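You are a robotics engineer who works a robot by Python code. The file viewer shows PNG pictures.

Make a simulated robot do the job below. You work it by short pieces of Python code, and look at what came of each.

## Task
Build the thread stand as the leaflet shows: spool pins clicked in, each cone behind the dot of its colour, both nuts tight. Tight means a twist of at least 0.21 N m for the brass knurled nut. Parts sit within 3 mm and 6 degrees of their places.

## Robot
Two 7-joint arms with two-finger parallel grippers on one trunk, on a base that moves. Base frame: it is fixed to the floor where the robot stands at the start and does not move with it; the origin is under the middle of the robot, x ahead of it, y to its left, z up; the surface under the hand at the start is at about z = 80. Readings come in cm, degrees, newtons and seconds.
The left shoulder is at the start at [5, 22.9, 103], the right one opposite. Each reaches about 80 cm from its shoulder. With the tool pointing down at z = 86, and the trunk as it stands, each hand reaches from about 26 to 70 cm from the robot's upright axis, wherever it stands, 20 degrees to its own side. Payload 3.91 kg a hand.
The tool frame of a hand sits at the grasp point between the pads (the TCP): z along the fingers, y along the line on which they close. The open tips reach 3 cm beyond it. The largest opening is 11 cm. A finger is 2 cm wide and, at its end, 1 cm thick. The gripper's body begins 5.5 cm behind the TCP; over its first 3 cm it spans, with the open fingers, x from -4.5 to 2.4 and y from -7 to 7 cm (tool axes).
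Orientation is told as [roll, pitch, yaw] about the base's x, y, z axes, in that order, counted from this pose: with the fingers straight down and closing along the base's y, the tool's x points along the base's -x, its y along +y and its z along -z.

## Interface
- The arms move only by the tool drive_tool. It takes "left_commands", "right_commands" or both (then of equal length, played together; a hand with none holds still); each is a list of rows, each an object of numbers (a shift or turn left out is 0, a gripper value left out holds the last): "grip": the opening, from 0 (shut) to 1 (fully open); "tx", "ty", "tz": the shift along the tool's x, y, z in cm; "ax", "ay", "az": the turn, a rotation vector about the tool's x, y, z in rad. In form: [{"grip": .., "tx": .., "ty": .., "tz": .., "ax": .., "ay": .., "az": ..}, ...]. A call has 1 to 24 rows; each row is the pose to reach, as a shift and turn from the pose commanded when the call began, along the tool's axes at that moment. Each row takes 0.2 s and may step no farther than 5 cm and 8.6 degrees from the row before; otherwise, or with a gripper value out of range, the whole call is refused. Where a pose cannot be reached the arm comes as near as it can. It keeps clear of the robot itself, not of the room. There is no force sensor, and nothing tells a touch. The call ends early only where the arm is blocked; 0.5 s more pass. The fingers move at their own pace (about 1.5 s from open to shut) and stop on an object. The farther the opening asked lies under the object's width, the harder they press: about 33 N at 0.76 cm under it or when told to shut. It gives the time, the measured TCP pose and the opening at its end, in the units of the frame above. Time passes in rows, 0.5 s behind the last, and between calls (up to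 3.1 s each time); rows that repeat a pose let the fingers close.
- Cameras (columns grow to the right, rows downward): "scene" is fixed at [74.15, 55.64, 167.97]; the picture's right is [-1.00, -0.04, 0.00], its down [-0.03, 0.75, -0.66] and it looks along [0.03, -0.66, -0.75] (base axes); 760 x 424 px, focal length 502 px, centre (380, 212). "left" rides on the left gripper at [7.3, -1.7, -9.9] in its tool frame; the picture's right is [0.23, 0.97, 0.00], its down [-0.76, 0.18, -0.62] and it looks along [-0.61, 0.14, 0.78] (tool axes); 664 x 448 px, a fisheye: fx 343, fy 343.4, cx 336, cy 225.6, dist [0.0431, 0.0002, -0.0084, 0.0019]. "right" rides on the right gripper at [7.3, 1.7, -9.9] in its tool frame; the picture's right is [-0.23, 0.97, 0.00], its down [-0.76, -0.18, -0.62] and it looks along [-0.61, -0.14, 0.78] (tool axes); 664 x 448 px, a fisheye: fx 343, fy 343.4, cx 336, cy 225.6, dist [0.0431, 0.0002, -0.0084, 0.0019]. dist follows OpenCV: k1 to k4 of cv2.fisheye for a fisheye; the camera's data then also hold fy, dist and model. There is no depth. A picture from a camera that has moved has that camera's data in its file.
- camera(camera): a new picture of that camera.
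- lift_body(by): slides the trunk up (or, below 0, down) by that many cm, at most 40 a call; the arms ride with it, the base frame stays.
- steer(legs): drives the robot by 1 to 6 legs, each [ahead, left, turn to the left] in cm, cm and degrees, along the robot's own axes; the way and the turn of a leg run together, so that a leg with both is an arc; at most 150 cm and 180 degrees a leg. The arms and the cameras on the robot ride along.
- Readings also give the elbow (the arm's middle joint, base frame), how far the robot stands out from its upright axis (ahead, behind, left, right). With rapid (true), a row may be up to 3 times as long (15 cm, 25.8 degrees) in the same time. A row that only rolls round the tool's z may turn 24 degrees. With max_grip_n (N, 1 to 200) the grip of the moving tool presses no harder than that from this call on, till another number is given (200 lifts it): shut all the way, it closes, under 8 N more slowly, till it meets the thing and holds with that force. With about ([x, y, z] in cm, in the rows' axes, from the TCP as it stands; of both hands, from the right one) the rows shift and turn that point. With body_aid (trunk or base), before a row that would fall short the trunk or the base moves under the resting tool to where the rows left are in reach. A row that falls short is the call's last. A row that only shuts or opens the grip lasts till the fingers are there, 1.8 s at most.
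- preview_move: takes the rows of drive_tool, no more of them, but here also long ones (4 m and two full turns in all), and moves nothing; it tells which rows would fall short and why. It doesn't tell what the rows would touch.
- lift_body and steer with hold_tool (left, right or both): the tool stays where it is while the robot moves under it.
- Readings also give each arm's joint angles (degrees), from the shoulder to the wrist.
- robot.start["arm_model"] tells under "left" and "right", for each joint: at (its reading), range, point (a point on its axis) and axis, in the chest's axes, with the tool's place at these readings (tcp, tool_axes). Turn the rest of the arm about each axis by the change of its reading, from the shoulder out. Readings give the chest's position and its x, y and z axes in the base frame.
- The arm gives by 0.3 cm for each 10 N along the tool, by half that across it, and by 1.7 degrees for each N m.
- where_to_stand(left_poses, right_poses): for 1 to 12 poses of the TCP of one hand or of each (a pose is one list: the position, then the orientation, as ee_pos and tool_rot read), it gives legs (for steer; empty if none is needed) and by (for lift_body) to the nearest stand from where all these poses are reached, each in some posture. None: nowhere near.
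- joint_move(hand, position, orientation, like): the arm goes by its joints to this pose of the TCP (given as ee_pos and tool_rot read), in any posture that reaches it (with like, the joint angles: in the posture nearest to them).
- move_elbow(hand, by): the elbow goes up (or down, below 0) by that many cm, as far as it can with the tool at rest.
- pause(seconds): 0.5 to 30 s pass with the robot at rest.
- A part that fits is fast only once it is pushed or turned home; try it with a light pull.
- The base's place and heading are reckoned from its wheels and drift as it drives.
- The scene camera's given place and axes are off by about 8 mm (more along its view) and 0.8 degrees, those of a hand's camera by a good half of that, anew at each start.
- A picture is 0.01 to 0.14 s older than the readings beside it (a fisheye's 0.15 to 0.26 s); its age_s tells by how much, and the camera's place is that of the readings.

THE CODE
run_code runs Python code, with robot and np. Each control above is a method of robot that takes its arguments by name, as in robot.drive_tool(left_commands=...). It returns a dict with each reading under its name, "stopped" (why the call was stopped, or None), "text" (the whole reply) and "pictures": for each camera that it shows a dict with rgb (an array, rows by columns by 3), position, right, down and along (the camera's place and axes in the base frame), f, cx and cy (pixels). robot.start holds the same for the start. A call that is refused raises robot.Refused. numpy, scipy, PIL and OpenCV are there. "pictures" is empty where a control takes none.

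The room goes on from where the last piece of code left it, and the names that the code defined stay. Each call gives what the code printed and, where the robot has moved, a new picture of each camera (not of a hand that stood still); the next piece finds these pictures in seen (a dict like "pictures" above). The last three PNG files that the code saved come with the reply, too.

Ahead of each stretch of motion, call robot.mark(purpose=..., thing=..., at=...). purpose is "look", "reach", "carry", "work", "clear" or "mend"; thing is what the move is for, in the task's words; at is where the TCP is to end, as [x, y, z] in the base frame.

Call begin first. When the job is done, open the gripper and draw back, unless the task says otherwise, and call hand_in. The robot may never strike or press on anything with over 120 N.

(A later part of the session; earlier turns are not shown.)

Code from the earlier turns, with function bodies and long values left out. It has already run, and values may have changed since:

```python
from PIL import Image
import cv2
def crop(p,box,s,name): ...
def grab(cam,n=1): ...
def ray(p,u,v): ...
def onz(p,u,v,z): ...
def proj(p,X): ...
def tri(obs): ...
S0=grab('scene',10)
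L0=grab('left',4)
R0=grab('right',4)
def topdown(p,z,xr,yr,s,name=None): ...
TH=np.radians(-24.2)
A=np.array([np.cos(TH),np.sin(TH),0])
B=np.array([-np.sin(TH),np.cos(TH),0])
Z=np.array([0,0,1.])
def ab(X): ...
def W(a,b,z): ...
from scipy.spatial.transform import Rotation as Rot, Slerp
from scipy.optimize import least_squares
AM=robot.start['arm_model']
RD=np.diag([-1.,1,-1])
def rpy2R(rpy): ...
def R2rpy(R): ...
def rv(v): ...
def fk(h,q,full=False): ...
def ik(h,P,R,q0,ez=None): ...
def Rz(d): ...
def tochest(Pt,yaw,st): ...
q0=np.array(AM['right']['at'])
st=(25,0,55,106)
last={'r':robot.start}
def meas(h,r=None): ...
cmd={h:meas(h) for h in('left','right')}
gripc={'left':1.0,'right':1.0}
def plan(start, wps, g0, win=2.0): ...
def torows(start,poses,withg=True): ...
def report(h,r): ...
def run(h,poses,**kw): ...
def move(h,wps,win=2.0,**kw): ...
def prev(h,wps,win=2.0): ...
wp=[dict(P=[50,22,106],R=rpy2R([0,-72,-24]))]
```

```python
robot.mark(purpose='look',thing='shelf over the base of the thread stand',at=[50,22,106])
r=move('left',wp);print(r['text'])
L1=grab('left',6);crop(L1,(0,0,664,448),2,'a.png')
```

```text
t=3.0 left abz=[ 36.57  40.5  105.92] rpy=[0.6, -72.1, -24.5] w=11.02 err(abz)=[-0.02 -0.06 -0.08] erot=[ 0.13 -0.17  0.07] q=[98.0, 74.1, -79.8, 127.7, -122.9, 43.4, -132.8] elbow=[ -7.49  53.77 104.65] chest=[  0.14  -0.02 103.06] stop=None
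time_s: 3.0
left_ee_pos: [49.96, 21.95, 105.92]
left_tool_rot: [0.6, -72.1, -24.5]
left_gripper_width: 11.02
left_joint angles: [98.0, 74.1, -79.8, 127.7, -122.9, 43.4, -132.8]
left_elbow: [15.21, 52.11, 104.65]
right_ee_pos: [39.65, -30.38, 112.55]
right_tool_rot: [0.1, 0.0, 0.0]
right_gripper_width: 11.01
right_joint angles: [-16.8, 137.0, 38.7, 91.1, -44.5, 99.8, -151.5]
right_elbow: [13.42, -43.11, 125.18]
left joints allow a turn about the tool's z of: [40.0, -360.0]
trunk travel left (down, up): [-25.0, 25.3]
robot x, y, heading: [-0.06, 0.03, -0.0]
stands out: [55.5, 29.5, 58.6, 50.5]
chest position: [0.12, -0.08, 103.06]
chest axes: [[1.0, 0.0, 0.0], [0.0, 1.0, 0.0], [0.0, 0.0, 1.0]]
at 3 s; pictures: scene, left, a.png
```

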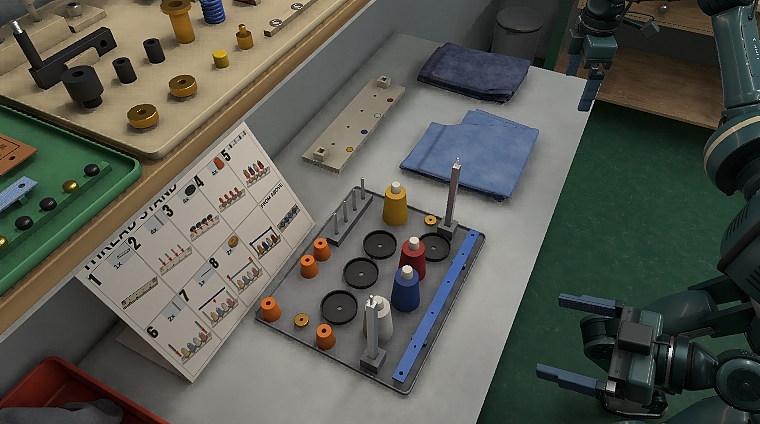

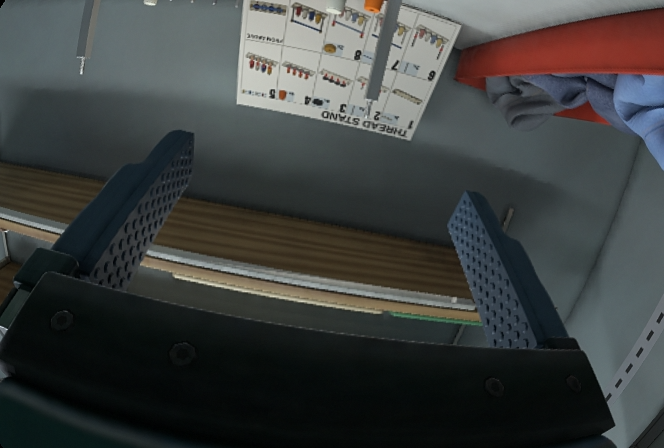

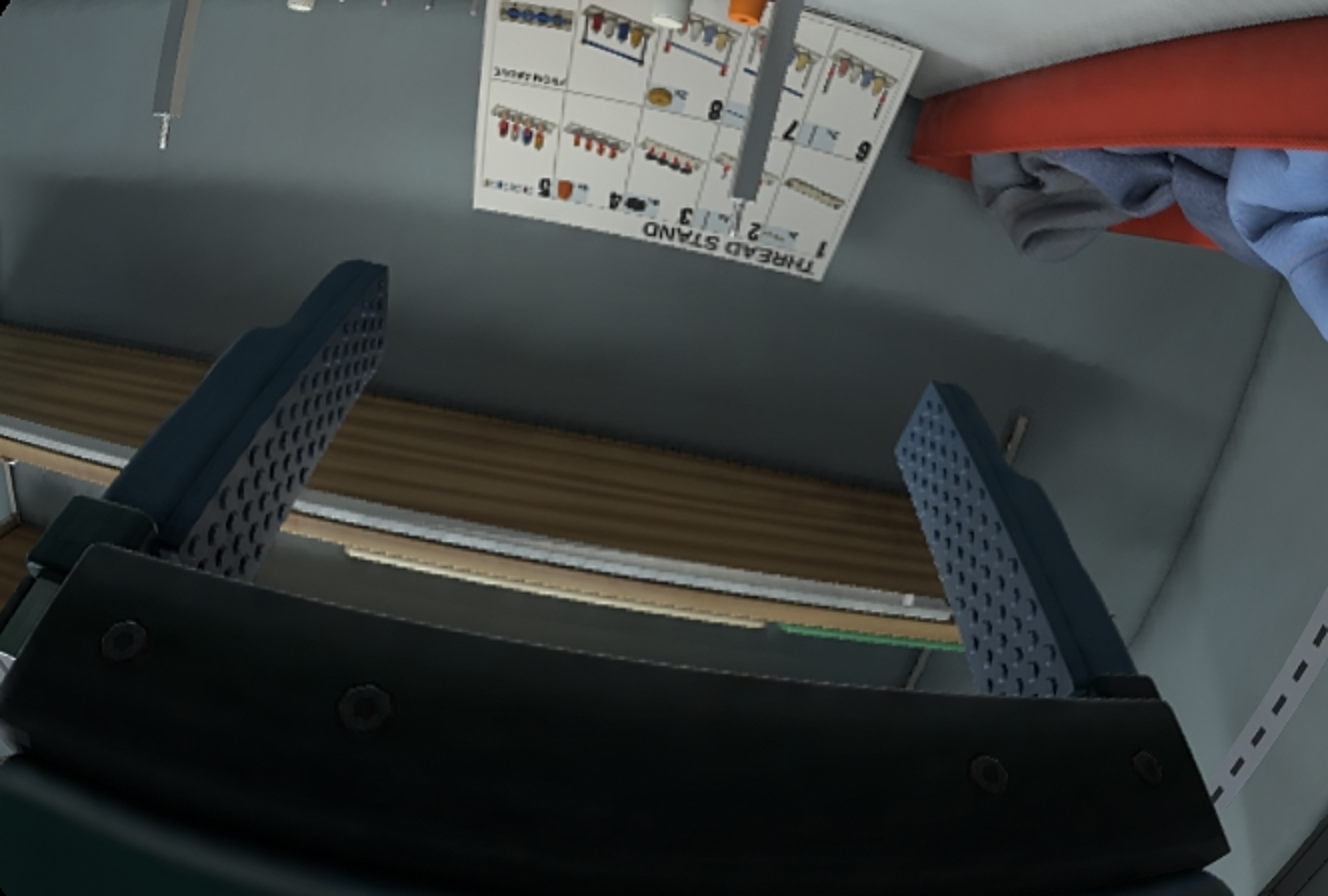

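```python
def edge(o1,o2):
    M=[];y=[]
    for p,u,v in(o1,o2):
        o,d=ray(p,u,v);o=ab(o);d=ab(d);n=np.array([-d[2],d[0]]);M.append(n);y.append(n@o[[0,2]])
    return np.linalg.solve(M,y)
print('wood top',edge((S0,700/3,320/3),(L1,300,583/2)))
print('wood bottom',edge((S0,700/3,365/3),(L1,300,563/2)))
print('lamp bottom front',edge((S0,700/3,390/3),(L1,300,548/2)))
for nm,v in(('lamp back',533),('shelf back',425)):
    o,d=ray(L1,300,v/2);print(nm,ab(o),ab(d),[ab(o+d*(z-o[2])/d[2]) for z in(130,133,136)])
for nm,ob in dict(post1=[(S0,245+505/4,145+602/4),(L1,734/2,236/2)],post2=[(S0,245+851/4,145+50/4),(L1,163/2,149/2)],
   red=[(S0,245+677/4,145+381/4),(L0,120+440/4,70+727/4)],barh1=[(S0,245+624/4,145+912/4),(L0,120+1091/4,70+704/4)],barh2=[(S0,245+909/4,145+360/4),(L0,120+255/4,70+174/4)],
   dish=[(S0,245+754/4,145+411/4),(L0,120+340/4,70+391/4)],dish2=[(S0,245+540/4,145+403/4),(L0,120+339/4,70+638/4)],
   hold=[(S0,245+301/4,145+392/4),(L0,120+385/4,70+912/4)],pin=[(S0,245+361/4,145+271/4),(L0,120+257/4,70+930/4)],pinb=[(S0,245+367/4,145+353/4),(L0,120+296/4,70+820/4)],
   reddot=[(S0,290+801/8,60+321/8),(R0,420/2,100+413/2)]).items():
    X,e=tri([(p,u-.5,v-.5) for p,u,v in ob]);print(nm,ab(X),e)
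crop(L1,(150,170,500,340),4,'a.png')
```

```text
wood top [ 78.48 135.39]
wood bottom [ 78.78 133.47]
lamp bottom front [ 79.16 132.15]
lamp back [ 24.82  38.91 102.08] [0.88 0.06 0.46] [array([ 77.95,  42.48, 130.  ]), array([ 83.66,  42.87, 133.  ]), array([ 89.37,  43.25, 136.  ])]
shelf back [ 24.82  38.91 102.08] [0.95 0.03 0.32] [array([106.57,  41.76, 130.  ]), array([115.35,  42.06, 133.  ]), array([124.14,  42.37, 136.  ])]
post1 [ 64.31  45.35 102.99] [0.27, 0.27]
post2 [ 63.76   9.97 102.72] [0.07, 0.07]
red [66.36 23.77 92.11] [0.53, 0.53]
barh1 [58.7  45.66 83.06] [0.31, 0.31]
barh2 [58.2   9.76 82.68] [0.5, 0.5]
dish [64.78 15.73 81.28] [0.52, 0.52]
dish2 [75.4  20.46 81.36] [0.51, 0.51]
hold [85.56 28.1  85.19] [0.46, 0.46]
pin [84.55 22.82 89.82] [0.36, 0.36]
pinb [84.77 22.82 83.24] [0.56, 0.56]
reddot [ 95.75 -26.8   82.87] [0.64, 0.64]
at 3 s; pictures: a.png
```

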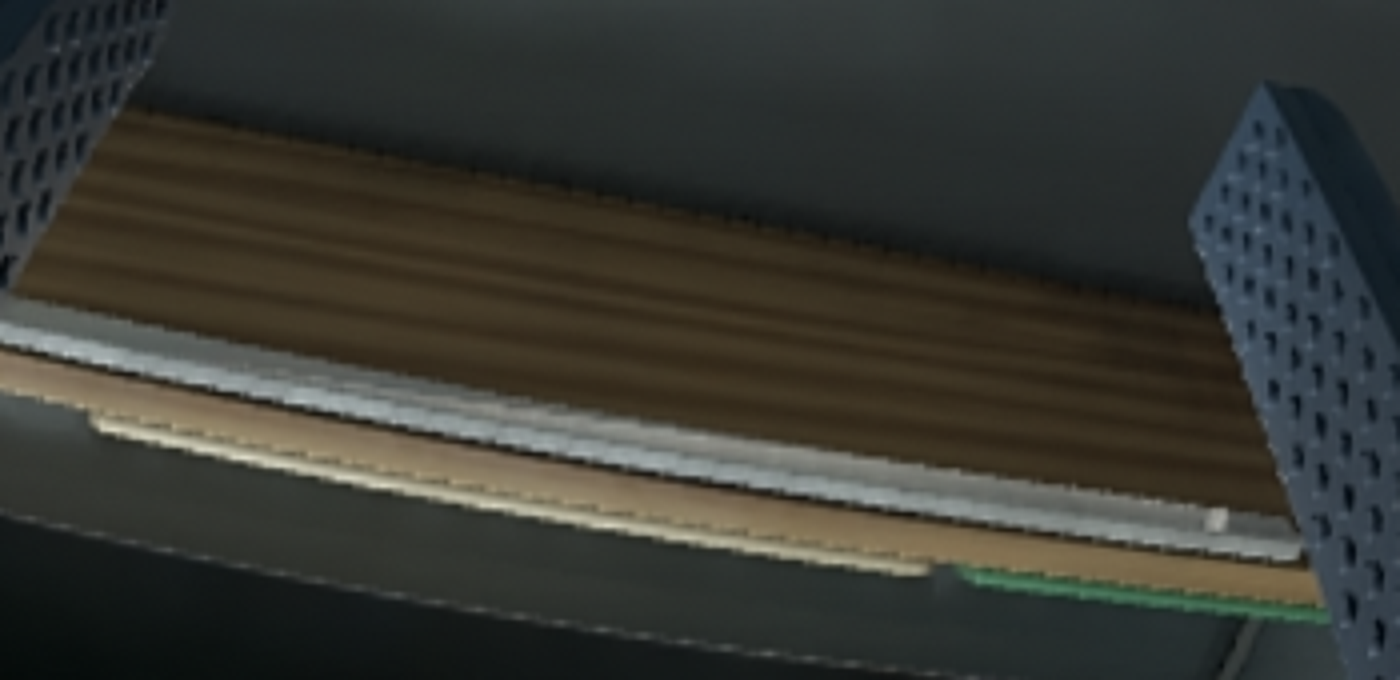

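```python
S1=grab('scene',6)
def greenedge(p,lines):
    im=p['rgb'].astype(float);out=[]
    for (u0,v0,u1,v1) in lines:
        n=int(max(abs(u1-u0),abs(v1-v0)));us=np.linspace(u0,u1,n+1).astype(int);vs=np.linspace(v0,v1,n+1).astype(int)
        c=im[vs,us,0];i=np.argmin(np.diff(c));out.append(ab(onz(p,(us[i]+us[i+1])/2,(vs[i]+vs[i+1])/2,80)))
    return np.array(out)
print(greenedge(S1,[(u-25,v,u+25,v) for u,v in[(482,410),(500,350),(520,290),(545,225),(565,170),(585,120)]]))
print(greenedge(R0,[(u,v+15,u,max(v-15,0)) for u,v in[(50,12),(150,8),(250,15),(350,30),(450,52),(550,83)]]))
print(greenedge(L0,[(u,v+15,u,max(v-15,0)) for u,v in[(260,20),(320,58),(380,100),(440,150)]]))
crop(S1,(520,0,760,424),3,'a.png')
r=prev('right',[dict(P=[45,-30,110],R=rpy2R([0,0,-90]))]);print(r.keys())
```

```text
[[ 43.62  44.49  80.  ]
 [ 43.57  31.95  80.  ]
 [ 43.52  17.08  80.  ]
 [ 43.42  -2.54  80.  ]
 [ 43.39 -22.91  80.  ]
 [ 43.39 -45.52  80.  ]]
[[ 45.77 -51.84  80.  ]
 [ 45.46 -35.19  80.  ]
 [ 45.26 -22.27  80.  ]
 [ 44.87 -10.53  80.  ]
 [ 44.72   1.91  80.  ]
 [ 44.32  17.27  80.  ]]
[[44.38 11.9  80.  ]
 [44.29 20.74 80.  ]
 [44.21 30.35 80.  ]
 [44.09 41.78 80.  ]]
14 rows: every row is in reach
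dict_keys(['stopped', 'text', 'every row is in reach', 'pictures'])
at 3 s; pictures: scene, a.png
```

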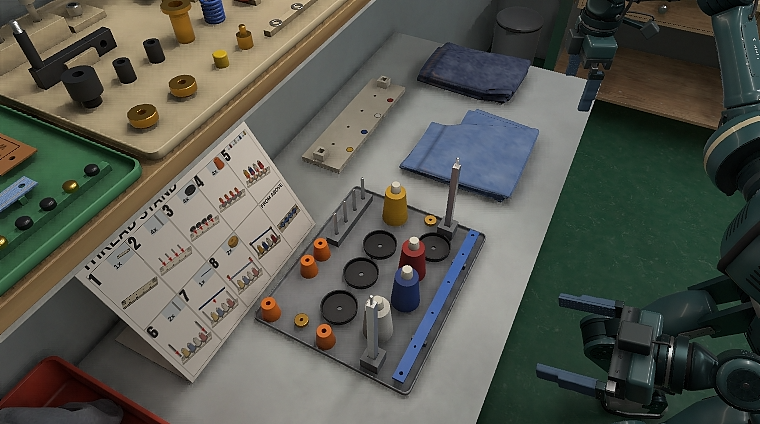

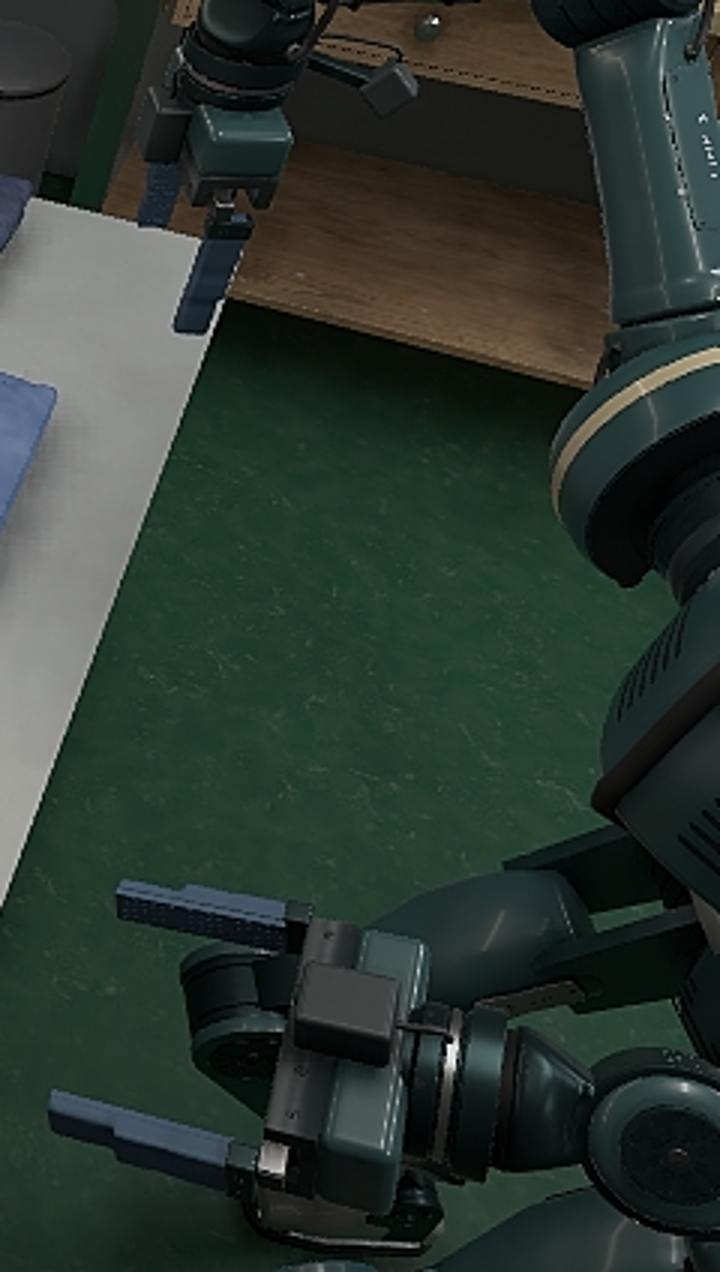

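```python
def axes_at(h,q):
    m=AM[h];R=np.eye(3);out=[]
    for i in range(7):
        ax=np.array(m['axis'][i]);ax/=np.linalg.norm(ax);out.append(R@ax);R=R@rv(ax*np.radians(q[i]-m['at'][i]))
    return np.array(out)
p0,R0t,pts0=fk('right',np.zeros(7),True);AX=axes_at('right',np.zeros(7))
print(AX.round(2),np.array(pts0).round(2),p0,R0t.round(2))
SH,EL,WR=pts0[1],pts0[3],pts0[5];L_1=np.linalg.norm(EL-SH);L_2=np.linalg.norm(WR-EL)
AXr=AX.round(0)
def euler3(R,a1,a2,a3):
    out=[]
    if abs(a1@a3)>.5:
        F=np.stack([np.cross(a2,a1),a2,a1],1);M=F.T@R@F;s=a1@a3
        e=np.array([np.arctan2(M[1,2],M[0,2]),np.arccos(np.clip(M[2,2],-1,1)),np.arctan2(M[2,1],-M[2,0])])
        out=[e*[1,1,s],np.array([e[0]+np.pi,-e[1],e[2]+np.pi])*[1,1,s]]
    else:
        F=np.stack([a1,a2,np.cross(a1,a2)],1);M=F.T@R@F;s=np.cross(a1,a2)@a3
        e=np.array([np.arctan2(-M[1,2],M[2,2]),np.arcsin(np.clip(M[0,2],-1,1)),np.arctan2(-M[0,1],M[0,0])])
        out=[e*[1,1,s],np.array([e[0]+np.pi,np.pi-e[1],e[2]+np.pi])*[1,1,s]]
    return [(np.degrees(o)+180)%360-180 for o in out]
LO,HI=np.array(AM['right']['range']).T
def aik(P,R,sw):
    # chest frame; sw=0 elbow up, +90 elbow to the right of the shoulder-wrist line
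    Wp=P-19*R[:,2];d=Wp-SH;D=np.linalg.norm(d)
    if D>L_1+L_2-.02: return [],None
    u=d/D;up=Z-u*u[2];up/=np.linalg.norm(up);rt=np.cross(u,up)
    x=(L_1**2-L_2**2+D*D)/(2*D);hh=np.sqrt(max(L_1**2-x*x,0));e=np.cos(np.radians(sw))*up+np.sin(np.radians(sw))*rt
    E=SH+u*x+e*hh;u1=(E-SH)/L_1;u2=(Wp-E)/L_2;n=np.cross(u1,u2);n/=np.linalg.norm(n)
    a=(EL-SH)/L_1;R3=np.stack([u1,n,np.cross(u1,n)],1)@np.linalg.inv(np.stack([a,AXr[3],np.cross(a,AXr[3])],1))
    b=(WR-EL)/L_2;v=R3.T@u2;q4=np.arctan2(np.cross(b,v)@AXr[3],b@v)
    R4=R3@rv(AXr[3]*q4);Rw=R4.T@R@R0t.T
    return [np.array([*s,np.degrees(q4),*w]) for s in euler3(R3,*AXr[:3]) for w in euler3(Rw,*AXr[4:])],E
q=np.array(AM['right']['at']);P,R=fk('right',q)
for sw in(30,35,40):print(aik(P,R,sw))
def margin(q): return np.min(np.minimum(q-LO,HI-q)[[0,1,2,4,5,6]])
def segd(p,q,X):
    t=np.clip((X-p)@(q-p)/((q-p)@(q-p)),0,1);return np.linalg.norm(X-(p+t[:,None]*(q-p)),axis=1).min()
OBST=[(63.7,10.1,103),(64.3,45.3,103)]
def clear(S,E,Wp):
    c=99
    for a,b,z in OBST:
        X=np.array([[a,b,zz] for zz in np.linspace(85,z,7)]);c=min(c,segd(S,E,X)-7,segd(E,Wp,X)-5.5)
    cs=99
    for t in np.linspace(0,1,7):
        for X,rr in((S+(E-S)*t,7),(E+(Wp-E)*t,7-3.3*t)):
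            cs=min(cs,np.hypot(max(78.5-X[0],0),max(132-X[2],0))-rr)
    return c,cs
def scan(st,Pt,Rt,br=0):
    a,b,hd,zc=st;o=np.array([a,b,zc]);Rh=Rz(hd);P=Rh.T@(np.array(Pt,float)-o);R=Rh.T@Rt;res={}
    for sw in range(-90,151,10):
        qs,E=aik(P,R,sw)
        if not qs: return 'far'
        c=min(clear(Rh@SH+o,Rh@E+o,np.array(Pt)-19*Rt[:,2]))
        for i,q in enumerate(qs):
            if margin(q)>3 and q[3]<142 and c>1: res.setdefault('AABB'[i]+'+-'[i%2],[]).append(sw)
    return {k:(v[0],v[-1]) if v[-1]-v[0]==10*(len(v)-1) else v for k,v in res.items()}
T=[('h1',(100.5,-3.5,89)),('h4',(100.5,-27,89)),('h4hi',(100.5,-27,100)),('pin',(85,12,90)),('holdB',(74,45.5,86)),('dish1',(75.5,38,84)),('dish4',(62.5,18,84)),('yel',(76,10.6,91)),('over',(70,25,100))]
for st in[(24,2,50,113),(24,2,50,119),(24,6,60,113)]:
    print(st)
    for nm,Pt in T: print(' ',nm,[scan(st,Pt,rpy2R([0,0,y])) for y in(-90,180)])
```

```text
[[ 0. -1.  0.]
 [-1.  0.  0.]
 [-0.  0. -1.]
 [-0. -1. -0.]
 [-0.  0. -1.]
 [-0. -1. -0.]
 [-0.  0. -1.]] [[  5.   -16.46   0.  ]
 [  5.   -22.9    0.  ]
 [  5.   -22.9   -9.3 ]
 [  7.   -22.89 -31.  ]
 [  5.01 -22.9  -40.6 ]
 [  5.01 -22.9  -61.  ]
 [  5.01 -22.9  -66.5 ]] [  5.02 -22.9  -80.  ] [[-1. -0. -0.]
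 [-0.  1.  0.]
 [ 0.  0. -1.]]
([array([ 174.11,   22.31, -170.6 ,   91.08,  -22.97,   86.73, -170.87]), array([ 174.11,   22.31, -170.6 ,   91.08,  157.03,  -86.73,    9.13]), array([  -5.89,  157.69,    9.4 ,   91.08,  -22.97,   86.73, -170.87]), array([ -5.89, 157.69,   9.4 ,  91.08, 157.03, -86.73,   9.13])], array([  9.92, -34.37,  28.45]))
([array([ 173.36,   25.76, -166.73,   91.08,  -26.56,   88.25, -167.58]), array([ 173.36,   25.76, -166.73,   91.08,  153.44,  -88.25,   12.42]), array([  -6.64,  154.24,   13.27,   91.08,  -26.56,   88.25, -167.58]), array([ -6.64, 154.24,  13.27,  91.08, 153.44, -88.25,  12.42])], array([ 10.19, -35.96,  27.71]))
([array([ 172.31,   29.15, -162.69,   91.08,  -30.06,   89.97, -164.39]), array([ 172.31,   29.15, -162.69,   91.08,  149.94,  -89.97,   15.61]), array([  -7.69,  150.85,   17.31,   91.08,  -30.06,   89.97, -164.39]), array([ -7.69, 150.85,  17.31,  91.08, 149.94, -89.97,  15.61])], array([ 10.56, -37.49,  26.86]))
(24, 2, 50, 113)
  h1 [{'A+': [-90, -80, -70, -60, -50, -40, -30, 60, 70, 80, 90, 100, 110, 120, 130, 140, 150], 'A-': [-90, -80, -70, -60, -50, -40, -30, 60, 70, 80, 90, 100, 110, 120, 130, 140, 150], 'B+': (0, 40), 'B-': (20, 40)}, {'A+': [-90, -80, -70, -60, -50, -40, -30, 60, 70, 80, 90, 100, 110, 120, 130, 140, 150], 'A-': [-90, -80, -70, -60, -50, -40, 60, 70, 80, 90, 100, 110, 120, 130, 140, 150], 'B+': (0, 40), 'B-': (20, 40)}]
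  h4 [{'A+': [-90, -80, -70, -60, -50, -40, -30, -20, -10, 70, 80, 90, 100, 110, 120, 130, 140, 150], 'A-': [-90, -80, -70, -60, -50, -40, -30, -20, 70, 80, 90, 100, 110, 120, 130, 140, 150], 'B+': (-10, 60), 'B-': (20, 60)}, {'A+': [-90, -80, -70, -60, -50, -40, -30, -20, -10, 70, 80, 90, 100, 110, 120, 130, 140, 150], 'A-': (-90, -20), 'B+': (-10, 60)}]
  h4hi [{'A+': [-90, -80, -70, -60, -50, -40, -30, -20, -10, 0, 10, 100, 110, 120, 130, 140], 'A-': [-90, -80, -70, -60, -50, -40, -30, -20, 100, 110, 120, 130, 140], 'B+': (-50, 100), 'B-': [-50, -40, -30, -20, 20, 30, 40, 50, 60, 70, 80, 90, 100]}, {'A+': [-90, -80, -70, -60, -50, -40, -30, -20, -10, 0, 10, 100, 110, 120, 130, 140], 'A-': (-90, -20), 'B+': (-50, 100), 'B-': [-50, -40, -30, -20, 20]}]
  pin [{'A+': [-70, -60, -50, -40, 70, 80, 90, 100, 110, 120], 'A-': [-70, -60, -50, -40, 70, 80, 90, 100, 110, 120], 'B+': (50, 60), 'B-': (50, 60)}, {'A+': [-70, -60, -50, -40, 70, 80, 90, 100, 110, 120], 'A-': [-70, -60, -50, 70, 80, 90, 100, 110, 120], 'B+': (50, 60), 'B-': (50, 60)}]
  holdB ['far', 'far']
  dish1 [{'A+': (40, 80), 'A-': (40, 50)}, {'A+': (40, 80), 'A-': (40, 80)}]
  dish4 [{}, {}]
  yel [{'A+': [-40, 70, 80, 90, 100, 110], 'A-': (-40, -40), 'B+': (40, 70)}, {'A+': [-40, 70, 80, 90, 100, 110], 'A-': [-40, 70, 80, 90, 100, 110], 'B+': (40, 70), 'B-': (40, 70)}]
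  over [{'A+': (50, 110), 'B+': (60, 70), 'A-': (80, 110)}, {'A+': (50, 110), 'A-': (50, 110), 'B+': (60, 70), 'B-': (60, 70)}]
(24, 2, 50, 119)
  h1 [{'A+': [-90, -80, -70, -60, -50, -40, -30, 50, 60, 70, 80, 90, 100, 110, 120, 130, 140, 150], 'A-': [-90, -80, -70, -60, -50, -40, -30, 50, 60, 70, 80, 90, 100, 110, 120, 130, 140, 150]}, {'A+': [-90, -80, -70, -60, -50, -40, -30, 50, 60, 70, 80, 90, 100, 110, 120, 130, 140, 150], 'A-': [-90, -80, -70, -60, -50, -40, 50, 60, 70, 80, 90, 100, 110, 120, 130, 140, 150]}]
  h4 [{'A+': [-90, -80, -70, -60, -50, -40, 50, 60, 70, 80, 90, 100, 110, 120, 130, 140, 150], 'A-': [-90, -80, -70, -60, -50, -40, 50, 60, 70, 80, 90, 100, 110, 120, 130, 140, 150]}, {'A+': [-90, -80, -70, -60, -50, -40, 50, 60, 70, 80, 90, 100, 110, 120, 130, 140, 150], 'A-': (-90, -40)}]
  h4hi [{'A+': [-90, -80, -70, -60, -50, 90, 100, 110, 120, 130, 140, 150], 'A-': [-90, -80, -70, -60, -50, 90, 100, 110, 120, 130, 140, 150], 'B+': (40, 80), 'B-': (40, 80)}, {'A+': [-90, -80, -70, -60, -50, 90, 100, 110, 120, 130, 140, 150], 'A-': (-90, -50), 'B+': (40, 80)}]
  pin [{'A+': [-70, -60, -50, -40, 60, 70, 80, 90, 100, 110, 120, 130], 'A-': [-70, -60, -50, -40, 60, 70, 80, 90, 100, 110, 120, 130]}, {'A+': [-70, -60, -50, -40, 60, 70, 80, 90, 100, 110, 120, 130], 'A-': [-70, -60, -50, -40, 60, 70, 80, 90, 100, 110, 120, 130]}]
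  holdB ['far', 'far']
  dish1 [{'A+': (40, 90), 'A-': (40, 70)}, {'A+': (40, 90), 'A-': (40, 90)}]
  dish4 [{}, {}]
  yel [{'A+': [-40, 70, 80, 90, 100, 110, 120], 'A-': (-40, -40)}, {'A+': [-40, 70, 80, 90, 100, 110, 120], 'A-': [-40, 70, 80, 90, 100, 110, 120]}]
  over [{'A+': (80, 110), 'A-': (80, 110)}, {'A+': (80, 110), 'A-': (80, 110)}]
(24, 6, 60, 113)
  h1 [{'A+': [-90, -80, -70, -60, -50, -40, -30, -20, -10, 0, 90, 100, 110, 120, 130, 140, 150], 'A-': [-90, -80, -70, -60, -50, -40, -30, -20, 90, 100, 110, 120, 130, 140, 150], 'B+': (-30, 80), 'B-': [-30, -20, 20, 30, 40, 50, 60, 70, 80]}, {'A+': [-90, -80, -70, -60, -50, -40, -30, -20, -10, 0, 90, 100, 110, 120, 130, 140, 150], 'A-': [-90, -80, -70, -60, -50, -40, -30, -20, 90, 100, 110, 120, 130, 140, 150], 'B+': (-30, 80), 'B-': [-30, -20, 30, 40, 50, 60, 70, 80]}]
  h4 [{'A+': [-90, -80, -70, -60, -50, -40, -30, -20, -10, 0, 10, 90, 100, 110, 120, 130, 140, 150], 'A-': [-90, -80, -70, -60, -50, -40, -30, -20, 90, 100, 110, 120, 130, 140, 150], 'B+': (-30, 140), 'B-': [-30, -20, 20, 30, 40, 50, 60, 70, 80, 90, 100, 110, 120, 130, 140]}, {'A+': [-90, -80, -70, -60, -50, -40, -30, -20, -10, 0, 10, 90, 100, 110, 120, 130, 140, 150], 'A-': [-90, -80, -70, -60, -50, -40, -30, -20, 90, 100, 110, 120, 130, 140, 150], 'B+': (-30, 140), 'B-': [-30, -20, 20, 30, 40, 50, 60, 70, 80, 90, 100, 110, 120, 130, 140]}]
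  h4hi [{'A+': [-90, -80, -70, -60, -50, -40, -30, -20, -10, 0, 140, 150], 'A-': [-90, -80, -70, -60, -50, -40, -30, -20, 140, 150], 'B+': (-70, 150), 'B-': [-70, -60, -50, -40, -30, -20, 20, 30, 40, 50, 60, 70, 80, 90, 100, 110, 120, 130, 140, 150]}, {'A+': [-90, -80, -70, -60, -50, -40, -30, -20, -10, 0, 140, 150], 'A-': [-90, -80, -70, -60, -50, -40, -30, -20, 140, 150], 'B+': (-70, 150), 'B-': [-70, -60, -50, -40, -30, -20, 20, 30, 40, 50, 60, 70, 80, 90, 100, 110, 120, 130, 140, 150]}]
  pin [{'A+': [-90, -80, -70, -60, -50, -40, -30, -20, -10, 90, 100, 110, 120], 'A-': [-90, -80, -70, -60, -50, -40, -30, -20, 90, 100, 110, 120], 'B+': (50, 80), 'B-': (50, 80)}, {'A+': [-90, -80, -70, -60, -50, -40, -30, -20, -10, 90, 100, 110, 120], 'A-': [-90, -80, -70, -60, -50, -40, -30, 90, 100, 110, 120], 'B+': (50, 80), 'B-': (50, 80)}]
  holdB [{'A+': [-40, 50, 60, 70, 80], 'A-': (-40, -40)}, {'A+': [-40, 50, 60, 70, 80], 'A-': [-40, 50, 60, 70, 80]}]
  dish1 [{'A+': (50, 90)}, {'A+': (50, 90), 'A-': (50, 90)}]
  dish4 [{}, {}]
  yel [{'A+': [-70, -60, -50, -40, -30, -20, -10, 100, 110], 'A-': (-70, -10), 'B+': (30, 100), 'B-': (30, 40)}, {'A+': [-70, -60, -50, -40, -30, -20, -10, 100, 110], 'A-': [-70, -60, -50, -40, -30, -20, 100, 110], 'B+': (30, 100), 'B-': (30, 100)}]
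  over [{'B+': [40, 70, 80], 'A+': (70, 100), 'A-': (70, 100), 'B-': (70, 80)}, {'B+': [40, 70, 80], 'B-': [40, 70, 80], 'A+': (70, 100), 'A-': (70, 100)}]
at 3 s; pictures: none, as the robot has not moved
```

```python
st=(24,2,50,115)
def t2c(st,Pt,Rt):
    a,b,hd,zc=st;o=np.array([a,b,zc]);Rh=Rz(hd);return Rh.T@(np.array(Pt,float)-o),Rh.T@Rt
P,R=t2c(st,(84,4,101),rpy2R([0,0,-90]));print(P,R2rpy(R))
for sw in(70,80,90):
    qs,E=aik(P,R,sw);print(sw,E,[q.round(0) for q in qs])
qa=aik(P,R,80)[0][0];qc=np.array(last['r']['right_joint angles'])
for t in np.linspace(0,1,9):
    p,r_,pts=fk('right',qc+(qa-qc)*t,True);print(round(t,2),p,pts[3],r_[:,2])
for nm,Pt in T+[('holdC',(85.5,33,86))]:
    P,R=t2c(st,Pt,rpy2R([0,0,-90]));qs,E=aik(P,R,80)
    if qs: print(nm,qs[0].round(0),Rz(st[2])@E+[st[0],st[1],st[3]],round(np.linalg.norm(P-19*R[:,2]-SH),1))
```

```text
[ 40.1  -44.68 -14.  ] [   0.    0. -140.]
70 [ 11.3  -51.57  10.19] [array([ 158.,   69., -164.,  102.,  -72.,   79.,  -23.]), array([ 158.,   69., -164.,  102.,  108.,  -79.,  157.]), array([-22., 111.,  16., 102., -72.,  79., -23.]), array([-22., 111.,  16., 102., 108., -79., 157.])]
80 [ 11.15 -52.66   6.45] [array([ 147.,   76., -148.,  102.,  -78.,   86.,  -21.]), array([ 147.,   76., -148.,  102.,  102.,  -86.,  159.]), array([-33., 104.,  32., 102., -78.,  86., -21.]), array([-33., 104.,  32., 102., 102., -86., 159.])]
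90 [ 11.37 -53.2    2.59] [array([ 119.,   81., -113.,  102.,  -85.,   94.,  -20.]), array([ 119.,   81., -113.,  102.,   95.,  -94.,  160.]), array([-61.,  99.,  67., 102., -85.,  94., -20.]), array([-61.,  99.,  67., 102.,  95., -94., 160.])]
0.0 [ 39.73 -30.39   9.55] [ 13.3  -43.13  22.07] [-0. -0. -1.]
0.12 [ 36.01 -41.72   9.74] [  5.63 -46.55  20.14] [ 0.1   0.02 -0.99]
0.25 [ 31.83 -49.71   5.81] [  0.23 -49.44  15.43] [ 0.16  0.1  -0.98]
0.38 [ 29.93 -53.16  -0.91] [ -1.98 -51.65   9.48] [ 0.18  0.22 -0.96]
0.5 [ 31.06 -52.37  -7.74] [ -0.99 -53.12   4.04] [ 0.16  0.33 -0.93]
0.62 [ 34.03 -48.93 -12.62] [  2.34 -53.85   0.62] [ 0.11  0.38 -0.92]
0.75 [ 37.14 -45.13 -15.03] [  6.51 -53.93   0.04] [ 0.04  0.34 -0.94]
0.88 [ 39.31 -43.24 -15.37] [  9.91 -53.5    2.26] [ 0.    0.21 -0.98]
1.0 [ 40.1  -44.67 -13.98] [ 11.16 -52.66   6.46] [ 0.  0. -1.]
h1 [ 84.  70. -96.  53. -84.  79. -58.] [ 74.53 -17.63 113.46] 56.4
h4 [ 49.  85. -60.  38. -83.  80. -89.] [ 70.86 -25.6  112.81] 59.0
h4hi [ 159.   82. -167.   40.  -79.   90.  -88.] [ 70.46 -25.99 118.5 ] 58.7
pin [  94.   66. -106.   91.  -89.   78.  -16.] [ 75.08 -15.65 115.4 ] 45.7
dish1 [  83.   17. -102.   48.  -86.   75.   -8.] [ 69.35   9.59 110.69] 57.3
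dish4 [  86.   50. -109.  119. -104.   72.   32.] [ 75.7   -7.17 112.8 ] 34.4
yel [ 102.   72. -113.  113.  -91.   77.    0.] [ 74.2  -18.68 116.56] 37.2
over [ 106.   45. -104.  100.  -79.   86.   13.] [ 74.96  -4.59 120.87] 42.4
holdC [  83.   21. -100.   36.  -84.   78.  -26.] [ 70.9    7.46 111.19] 59.3
at 3 s; pictures: none, as the robot has not moved
```

```python
def sync(r):
    last['r']=r
    for h in('left','right'): cmd[h]=meas(h,r)
def goto_stand(a,b,hd,**kw):
    x,y,h0=last['r']['robot x, y, heading'];T_=W(a,b,0);dth=hd+np.degrees(TH)-h0
    d=(Rz(-h0)@(T_-[x,y,0]))[:2];t=np.radians(dth)
    V=np.eye(2) if abs(t)<1e-4 else np.array([[np.sin(t),-(1-np.cos(t))],[1-np.cos(t),np.sin(t)]])/t
    l=np.linalg.solve(V,d);r=robot.steer(legs=[[float(l[0]),float(l[1]),float(dth)]],**kw);sync(r)
    x,y,h0=r['robot x, y, heading'];print('stand',ab([x,y,0])[:2],h0-np.degrees(TH),r['stopped']);return r
robot.mark(purpose='reach',thing='spool pin',at=[float(x) for x in W(84,4,101)])
r=robot.lift_body(by=12);sync(r);print(r['text'])
P,R=t2c(st,(84,4,101),rpy2R([0,0,-90]));like=aik(P,R,84)[0][0];print(like)
r=robot.joint_move(hand='right',position=[float(P[0]),float(P[1]),101.0],orientation=[0,0,-140.],like=[float(x) for x in like]);sync(r);print(r['text'])
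```

```text
time_s: 5.1
left_ee_pos: [49.93, 21.92, 117.96]
left_tool_rot: [0.3, -72.1, -24.4]
left_gripper_width: 11.02
left_joint angles: [99.8, 74.2, -81.9, 127.7, -123.1, 42.9, -132.3]
left_elbow: [15.15, 52.41, 117.12]
right_ee_pos: [39.82, -30.36, 124.41]
right_tool_rot: [0.1, 0.0, 0.0]
right_gripper_width: 11.01
right_joint angles: [-16.9, 136.9, 38.8, 91.2, -44.5, 99.8, -151.4]
right_elbow: [13.36, -43.26, 137.05]
trunk travel left (down, up): [-37.0, 13.3]
robot x, y, heading: [-0.06, 0.03, -0.0]
stands out: [55.5, 29.5, 58.5, 50.6]
chest position: [-0.08, 0.11, 114.98]
chest axes: [[1.0, 0.0, -0.0001], [0.0, 1.0, 0.0], [0.0001, 0.0, 1.0]]
[ 139.11   78.01 -137.02  101.73  -80.86   89.57  -20.28]
time_s: 10.6
left_ee_pos: [49.9, 22.02, 117.97]
left_tool_rot: [0.5, -72.1, -24.6]
left_gripper_width: 11.02
left_joint angles: [100.3, 74.3, -82.8, 127.8, -123.6, 42.6, -131.9]
left_elbow: [15.22, 52.06, 117.0]
right_ee_pos: [40.08, -44.69, 101.04]
right_tool_rot: [0.1, -0.1, -139.8]
right_gripper_width: 11.01
right_joint angles: [86.4, 81.2, -77.3, 102.0, -88.8, 98.9, -19.4]
right_elbow: [11.8, -53.06, 115.36]
trunk travel left (down, up): [-37.0, 13.3]
robot x, y, heading: [-0.06, 0.03, -0.0]
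stands out: [55.5, 29.5, 58.5, 59.1]
chest position: [0.01, -0.04, 115.32]
chest axes: [[1.0, 0.0, 0.0], [0.0, 1.0, 0.0], [0.0, 0.0, 1.0]]
at 11 s; pictures: scene, right, left
```

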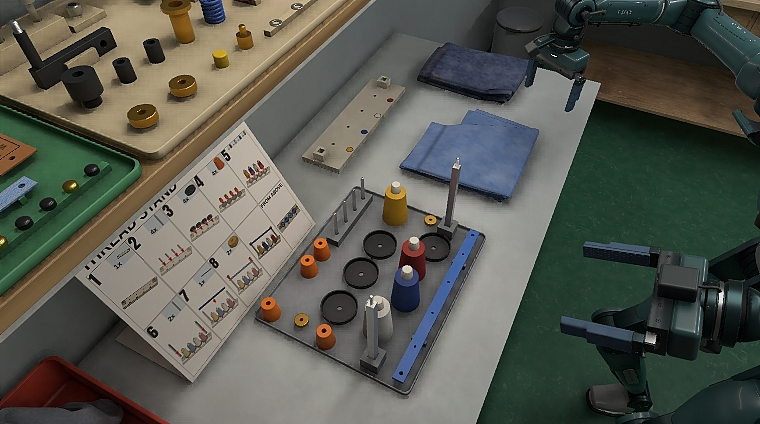

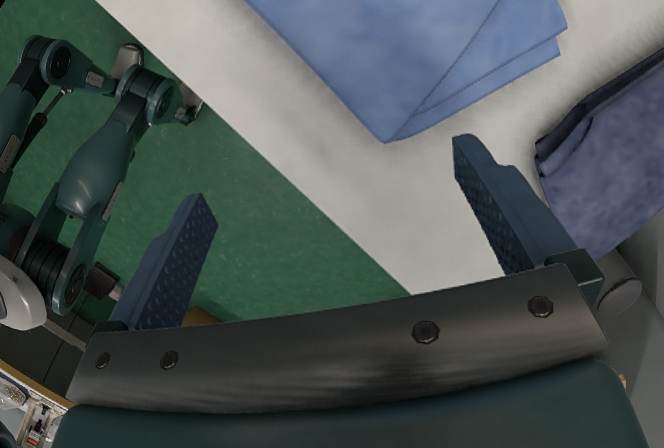

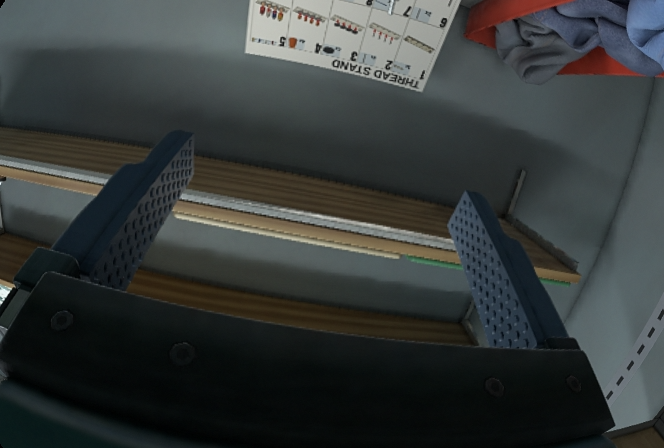

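```python
r=goto_stand(24,2,50);report('right',r);print(r['text'])
S2=grab('scene',4);Ra=grab('right',4);crop(Ra,(0,0,664,448),2,'a.png');crop(S2,(380,0,760,424),3,'b.png')
```

```text
stand [24.04  2.22] 50.2 None
t=12.6 right abz=[ 84.36   4.38 100.95] rpy=[0.2, 0.0, -113.9] w=11.01 err(abz)=[0. 0. 0.] erot=[0. 0. 0.] q=[86.3, 81.3, -77.3, 102.0, -88.7, 98.9, -19.4] elbow=[ 72.9  -23.39 115.42] chest=[ 24.35   2.09 115.32] stop=None
time_s: 12.6
left_ee_pos: [58.41, 33.6, 117.99]
left_tool_rot: [0.5, -72.1, 1.4]
left_gripper_width: 11.02
left_joint angles: [100.3, 74.3, -82.8, 127.8, -123.6, 42.6, -131.9]
left_elbow: [13.86, 45.27, 117.39]
right_ee_pos: [78.74, -30.59, 100.95]
right_tool_rot: [0.2, 0.0, -113.9]
right_gripper_width: 11.01
right_joint angles: [86.3, 81.3, -77.3, 102.0, -88.7, 98.9, -19.4]
right_elbow: [56.9, -51.22, 115.42]
trunk travel left (down, up): [-37.2, 13.1]
robot x, y, heading: [22.84, -7.83, 26.0]
stands out: [55.6, 29.5, 58.5, 59.1]
chest position: [23.07, -8.08, 115.32]
chest axes: [[0.8988, 0.4383, -0.0004], [-0.4383, 0.8988, 0.0002], [0.0005, 0.0, 1.0]]
at 13 s; pictures: scene, right, left, a.png, b.png
```

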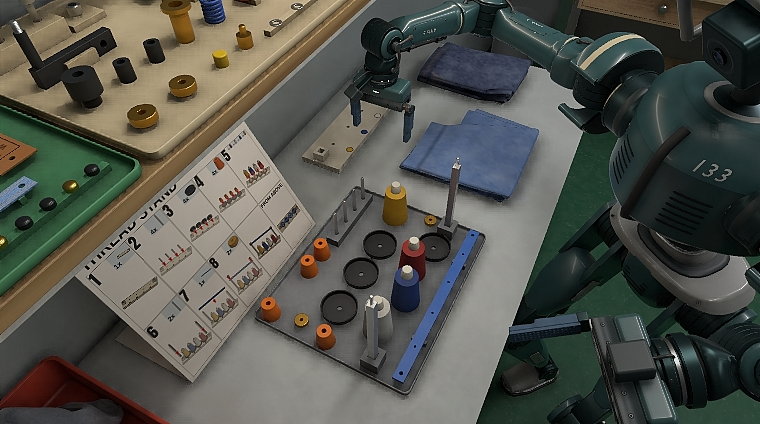

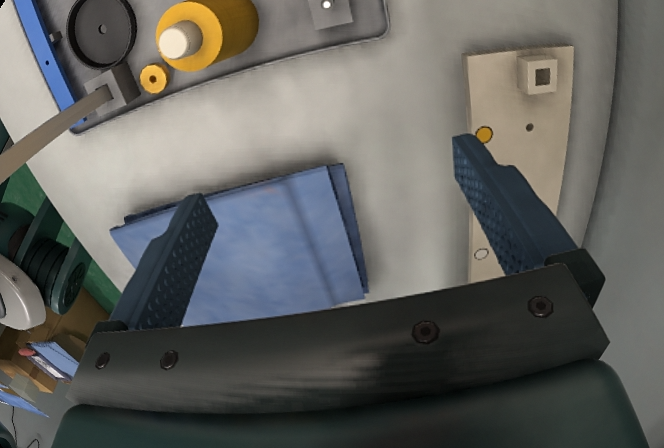

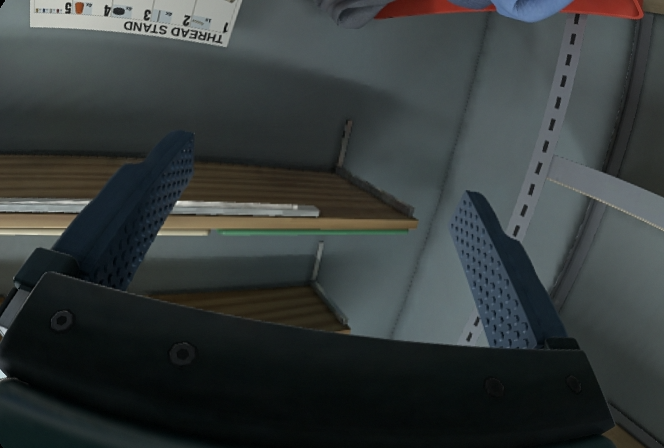

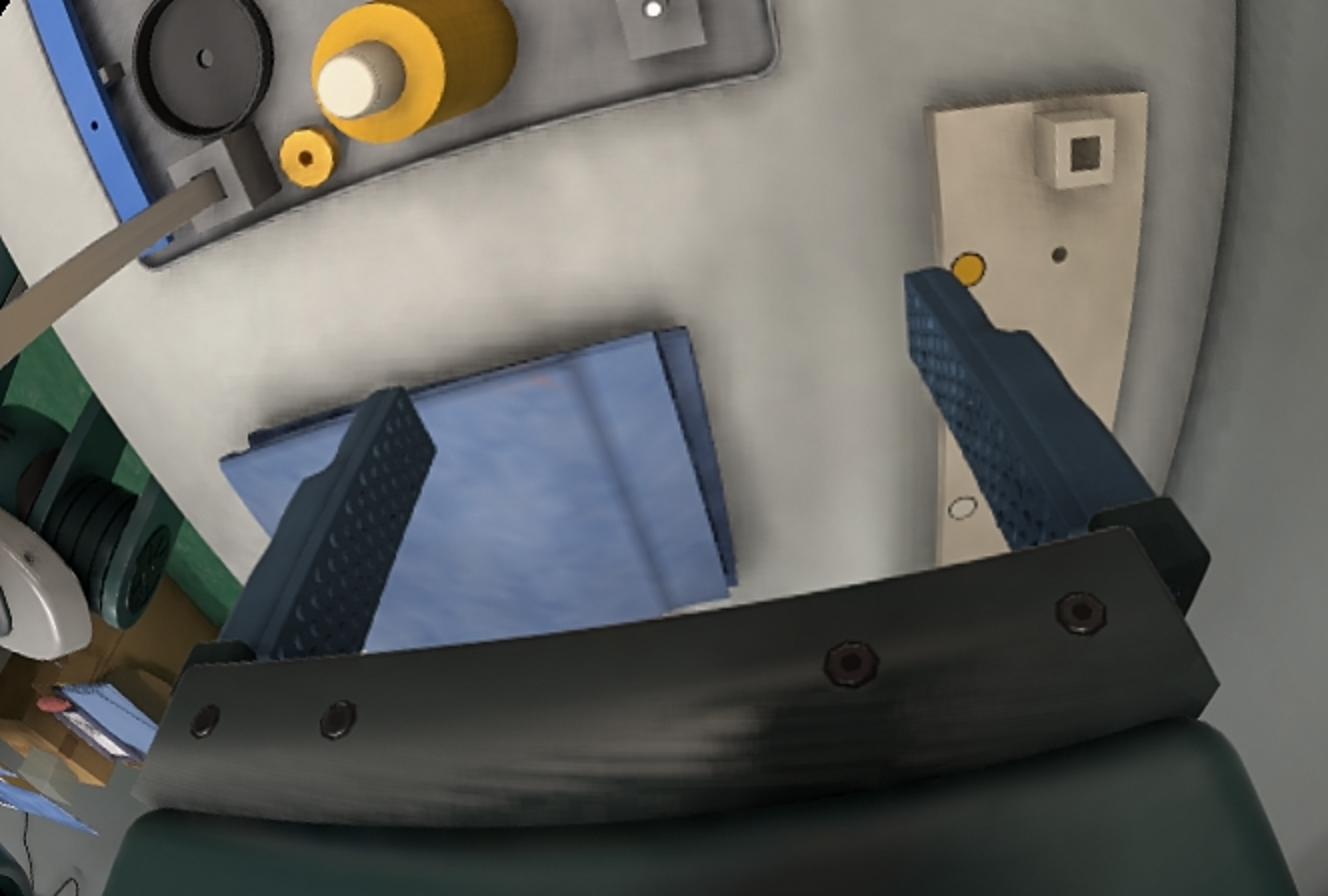

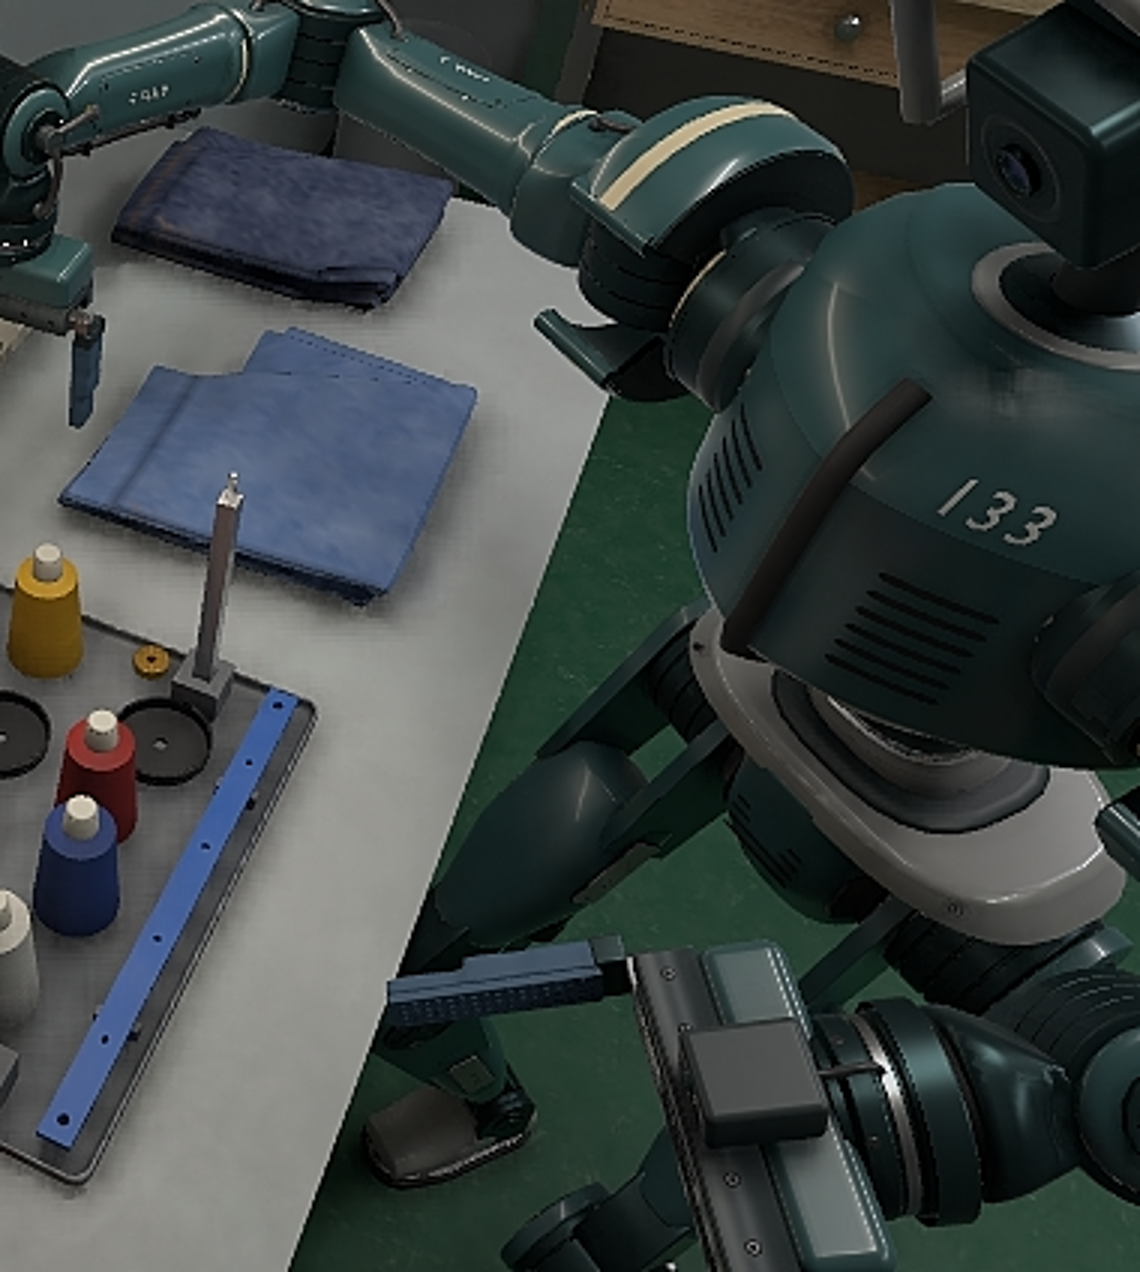

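```python
def snap(n=4,h='right'):
    p=grab(h,n);p['P'],p['R']=meas(h);p['w']=last['r'][h+'_gripper_width'];return p
Ra['P'],Ra['R']=meas('right');Ra['w']=11.01
def mount(p):
    C=np.stack([p['right'],p['down'],p['along']],1);return p['R'].T@(np.array(p['position'])-p['P']),p['R'].T@C
print(mount(Ra))
def show(p,box,s,name,pts=(),lines=(),gamma=1.0,grid=0):
    im=p['rgb'][box[1]:box[3],box[0]:box[2]]
    if gamma!=1: im=(255*(im/255.)**gamma).astype(np.uint8)
    im=np.ascontiguousarray(cv2.resize(im,None,fx=s,fy=s,interpolation=cv2.INTER_CUBIC))
    f=lambda uv:(np.asarray(uv)-np.array(box[:2])+.5)*s-.5
    for l in lines:
        col=(0,255,0)
        if isinstance(l,tuple): l,col=l
        cv2.polylines(im,[np.round(f(l)*16).astype(np.int32)],False,col,1,cv2.LINE_AA,4)
    for uv in pts:
        c=f(uv);cv2.drawMarker(im,(int(round(c[0])),int(round(c[1]))),(255,0,0),cv2.MARKER_CROSS,9,1)
    if grid:
        for u in range(-(-box[0]//grid)*grid,box[2],grid):
            x=int(f([u,0])[0]);cv2.line(im,(x,0),(x,8),(255,255,0),1);cv2.putText(im,str(u),(x+2,18),0,.4,(255,255,0))
        for v in range(-(-box[1]//grid)*grid,box[3],grid):
            y=int(f([0,v])[1]);cv2.line(im,(0,y),(8,y),(255,255,0),1);cv2.putText(im,str(v),(10,y+4),0,.4,(255,255,0))
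    if name: Image.fromarray(im).save(name)
    return im
def tl(p,X): return p['P']+np.asarray(X,float)@p['R'].T
def fingerlines(p):
    L=[]
    for s in(1,-1):
        y=s*p['w']/2
        L.append(proj(p,tl(p,[[1,y,-4],[1,y,-2],[1,y,0],[1,y,3],[-1,y,3],[-1,y,0],[-1,y,-2],[-1,y,-4]])))
        L.append(proj(p,tl(p,[[1,y,3],[1,y+s,3],[1,y+s,0]])))
    return L
show(Ra,(100,170,240,330),7,'a.png',lines=fingerlines(Ra),gamma=.6,grid=10)
show(Ra,(430,120,570,280),7,'b.png',lines=fingerlines(Ra),gamma=.6,grid=10)
for nm,ob in dict(pin=[(S0,245+470/4,145+132/4),(Ra,326.5,4.5)],hole1=[(S0,290+346/8,60+671/8),(Ra,529.5,127.5)],ydot=[(S0,290+477/8,60+716/8),(Ra,484,134.5)],wdot=[(S0,290+701/8,60+443/8),(Ra,481,254)],dish4=[(S0,245+754/4,145+411/4),(Ra,102.5,29)],nut=[(S0,245+742/4,145+299/4),(Ra,153,79)]).items():
    X,e=tri([(p,u-.5,v-.5) for p,u,v in ob]);print(nm,ab(X),e)
```

```text
(array([ 7.26,  1.67, -9.79]), array([[-0.23, -0.76, -0.61],
       [ 0.97, -0.18, -0.14],
       [ 0.  , -0.62,  0.78]]))
pin [84.89 10.75 88.66] [0.4, 0.4]
hole1 [100.79  -2.61  82.73] [0.53, 0.53]
ydot [96.54 -3.41 81.62] [0.55, 0.55]
wdot [ 99.54 -26.17  75.52] [0.35, 0.35]
dish4 [64.59 15.68 80.48] [0.11, 0.11]
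nut [68.12  9.13 81.23] [0.14, 0.14]
at 13 s; pictures: a.png, b.png
```

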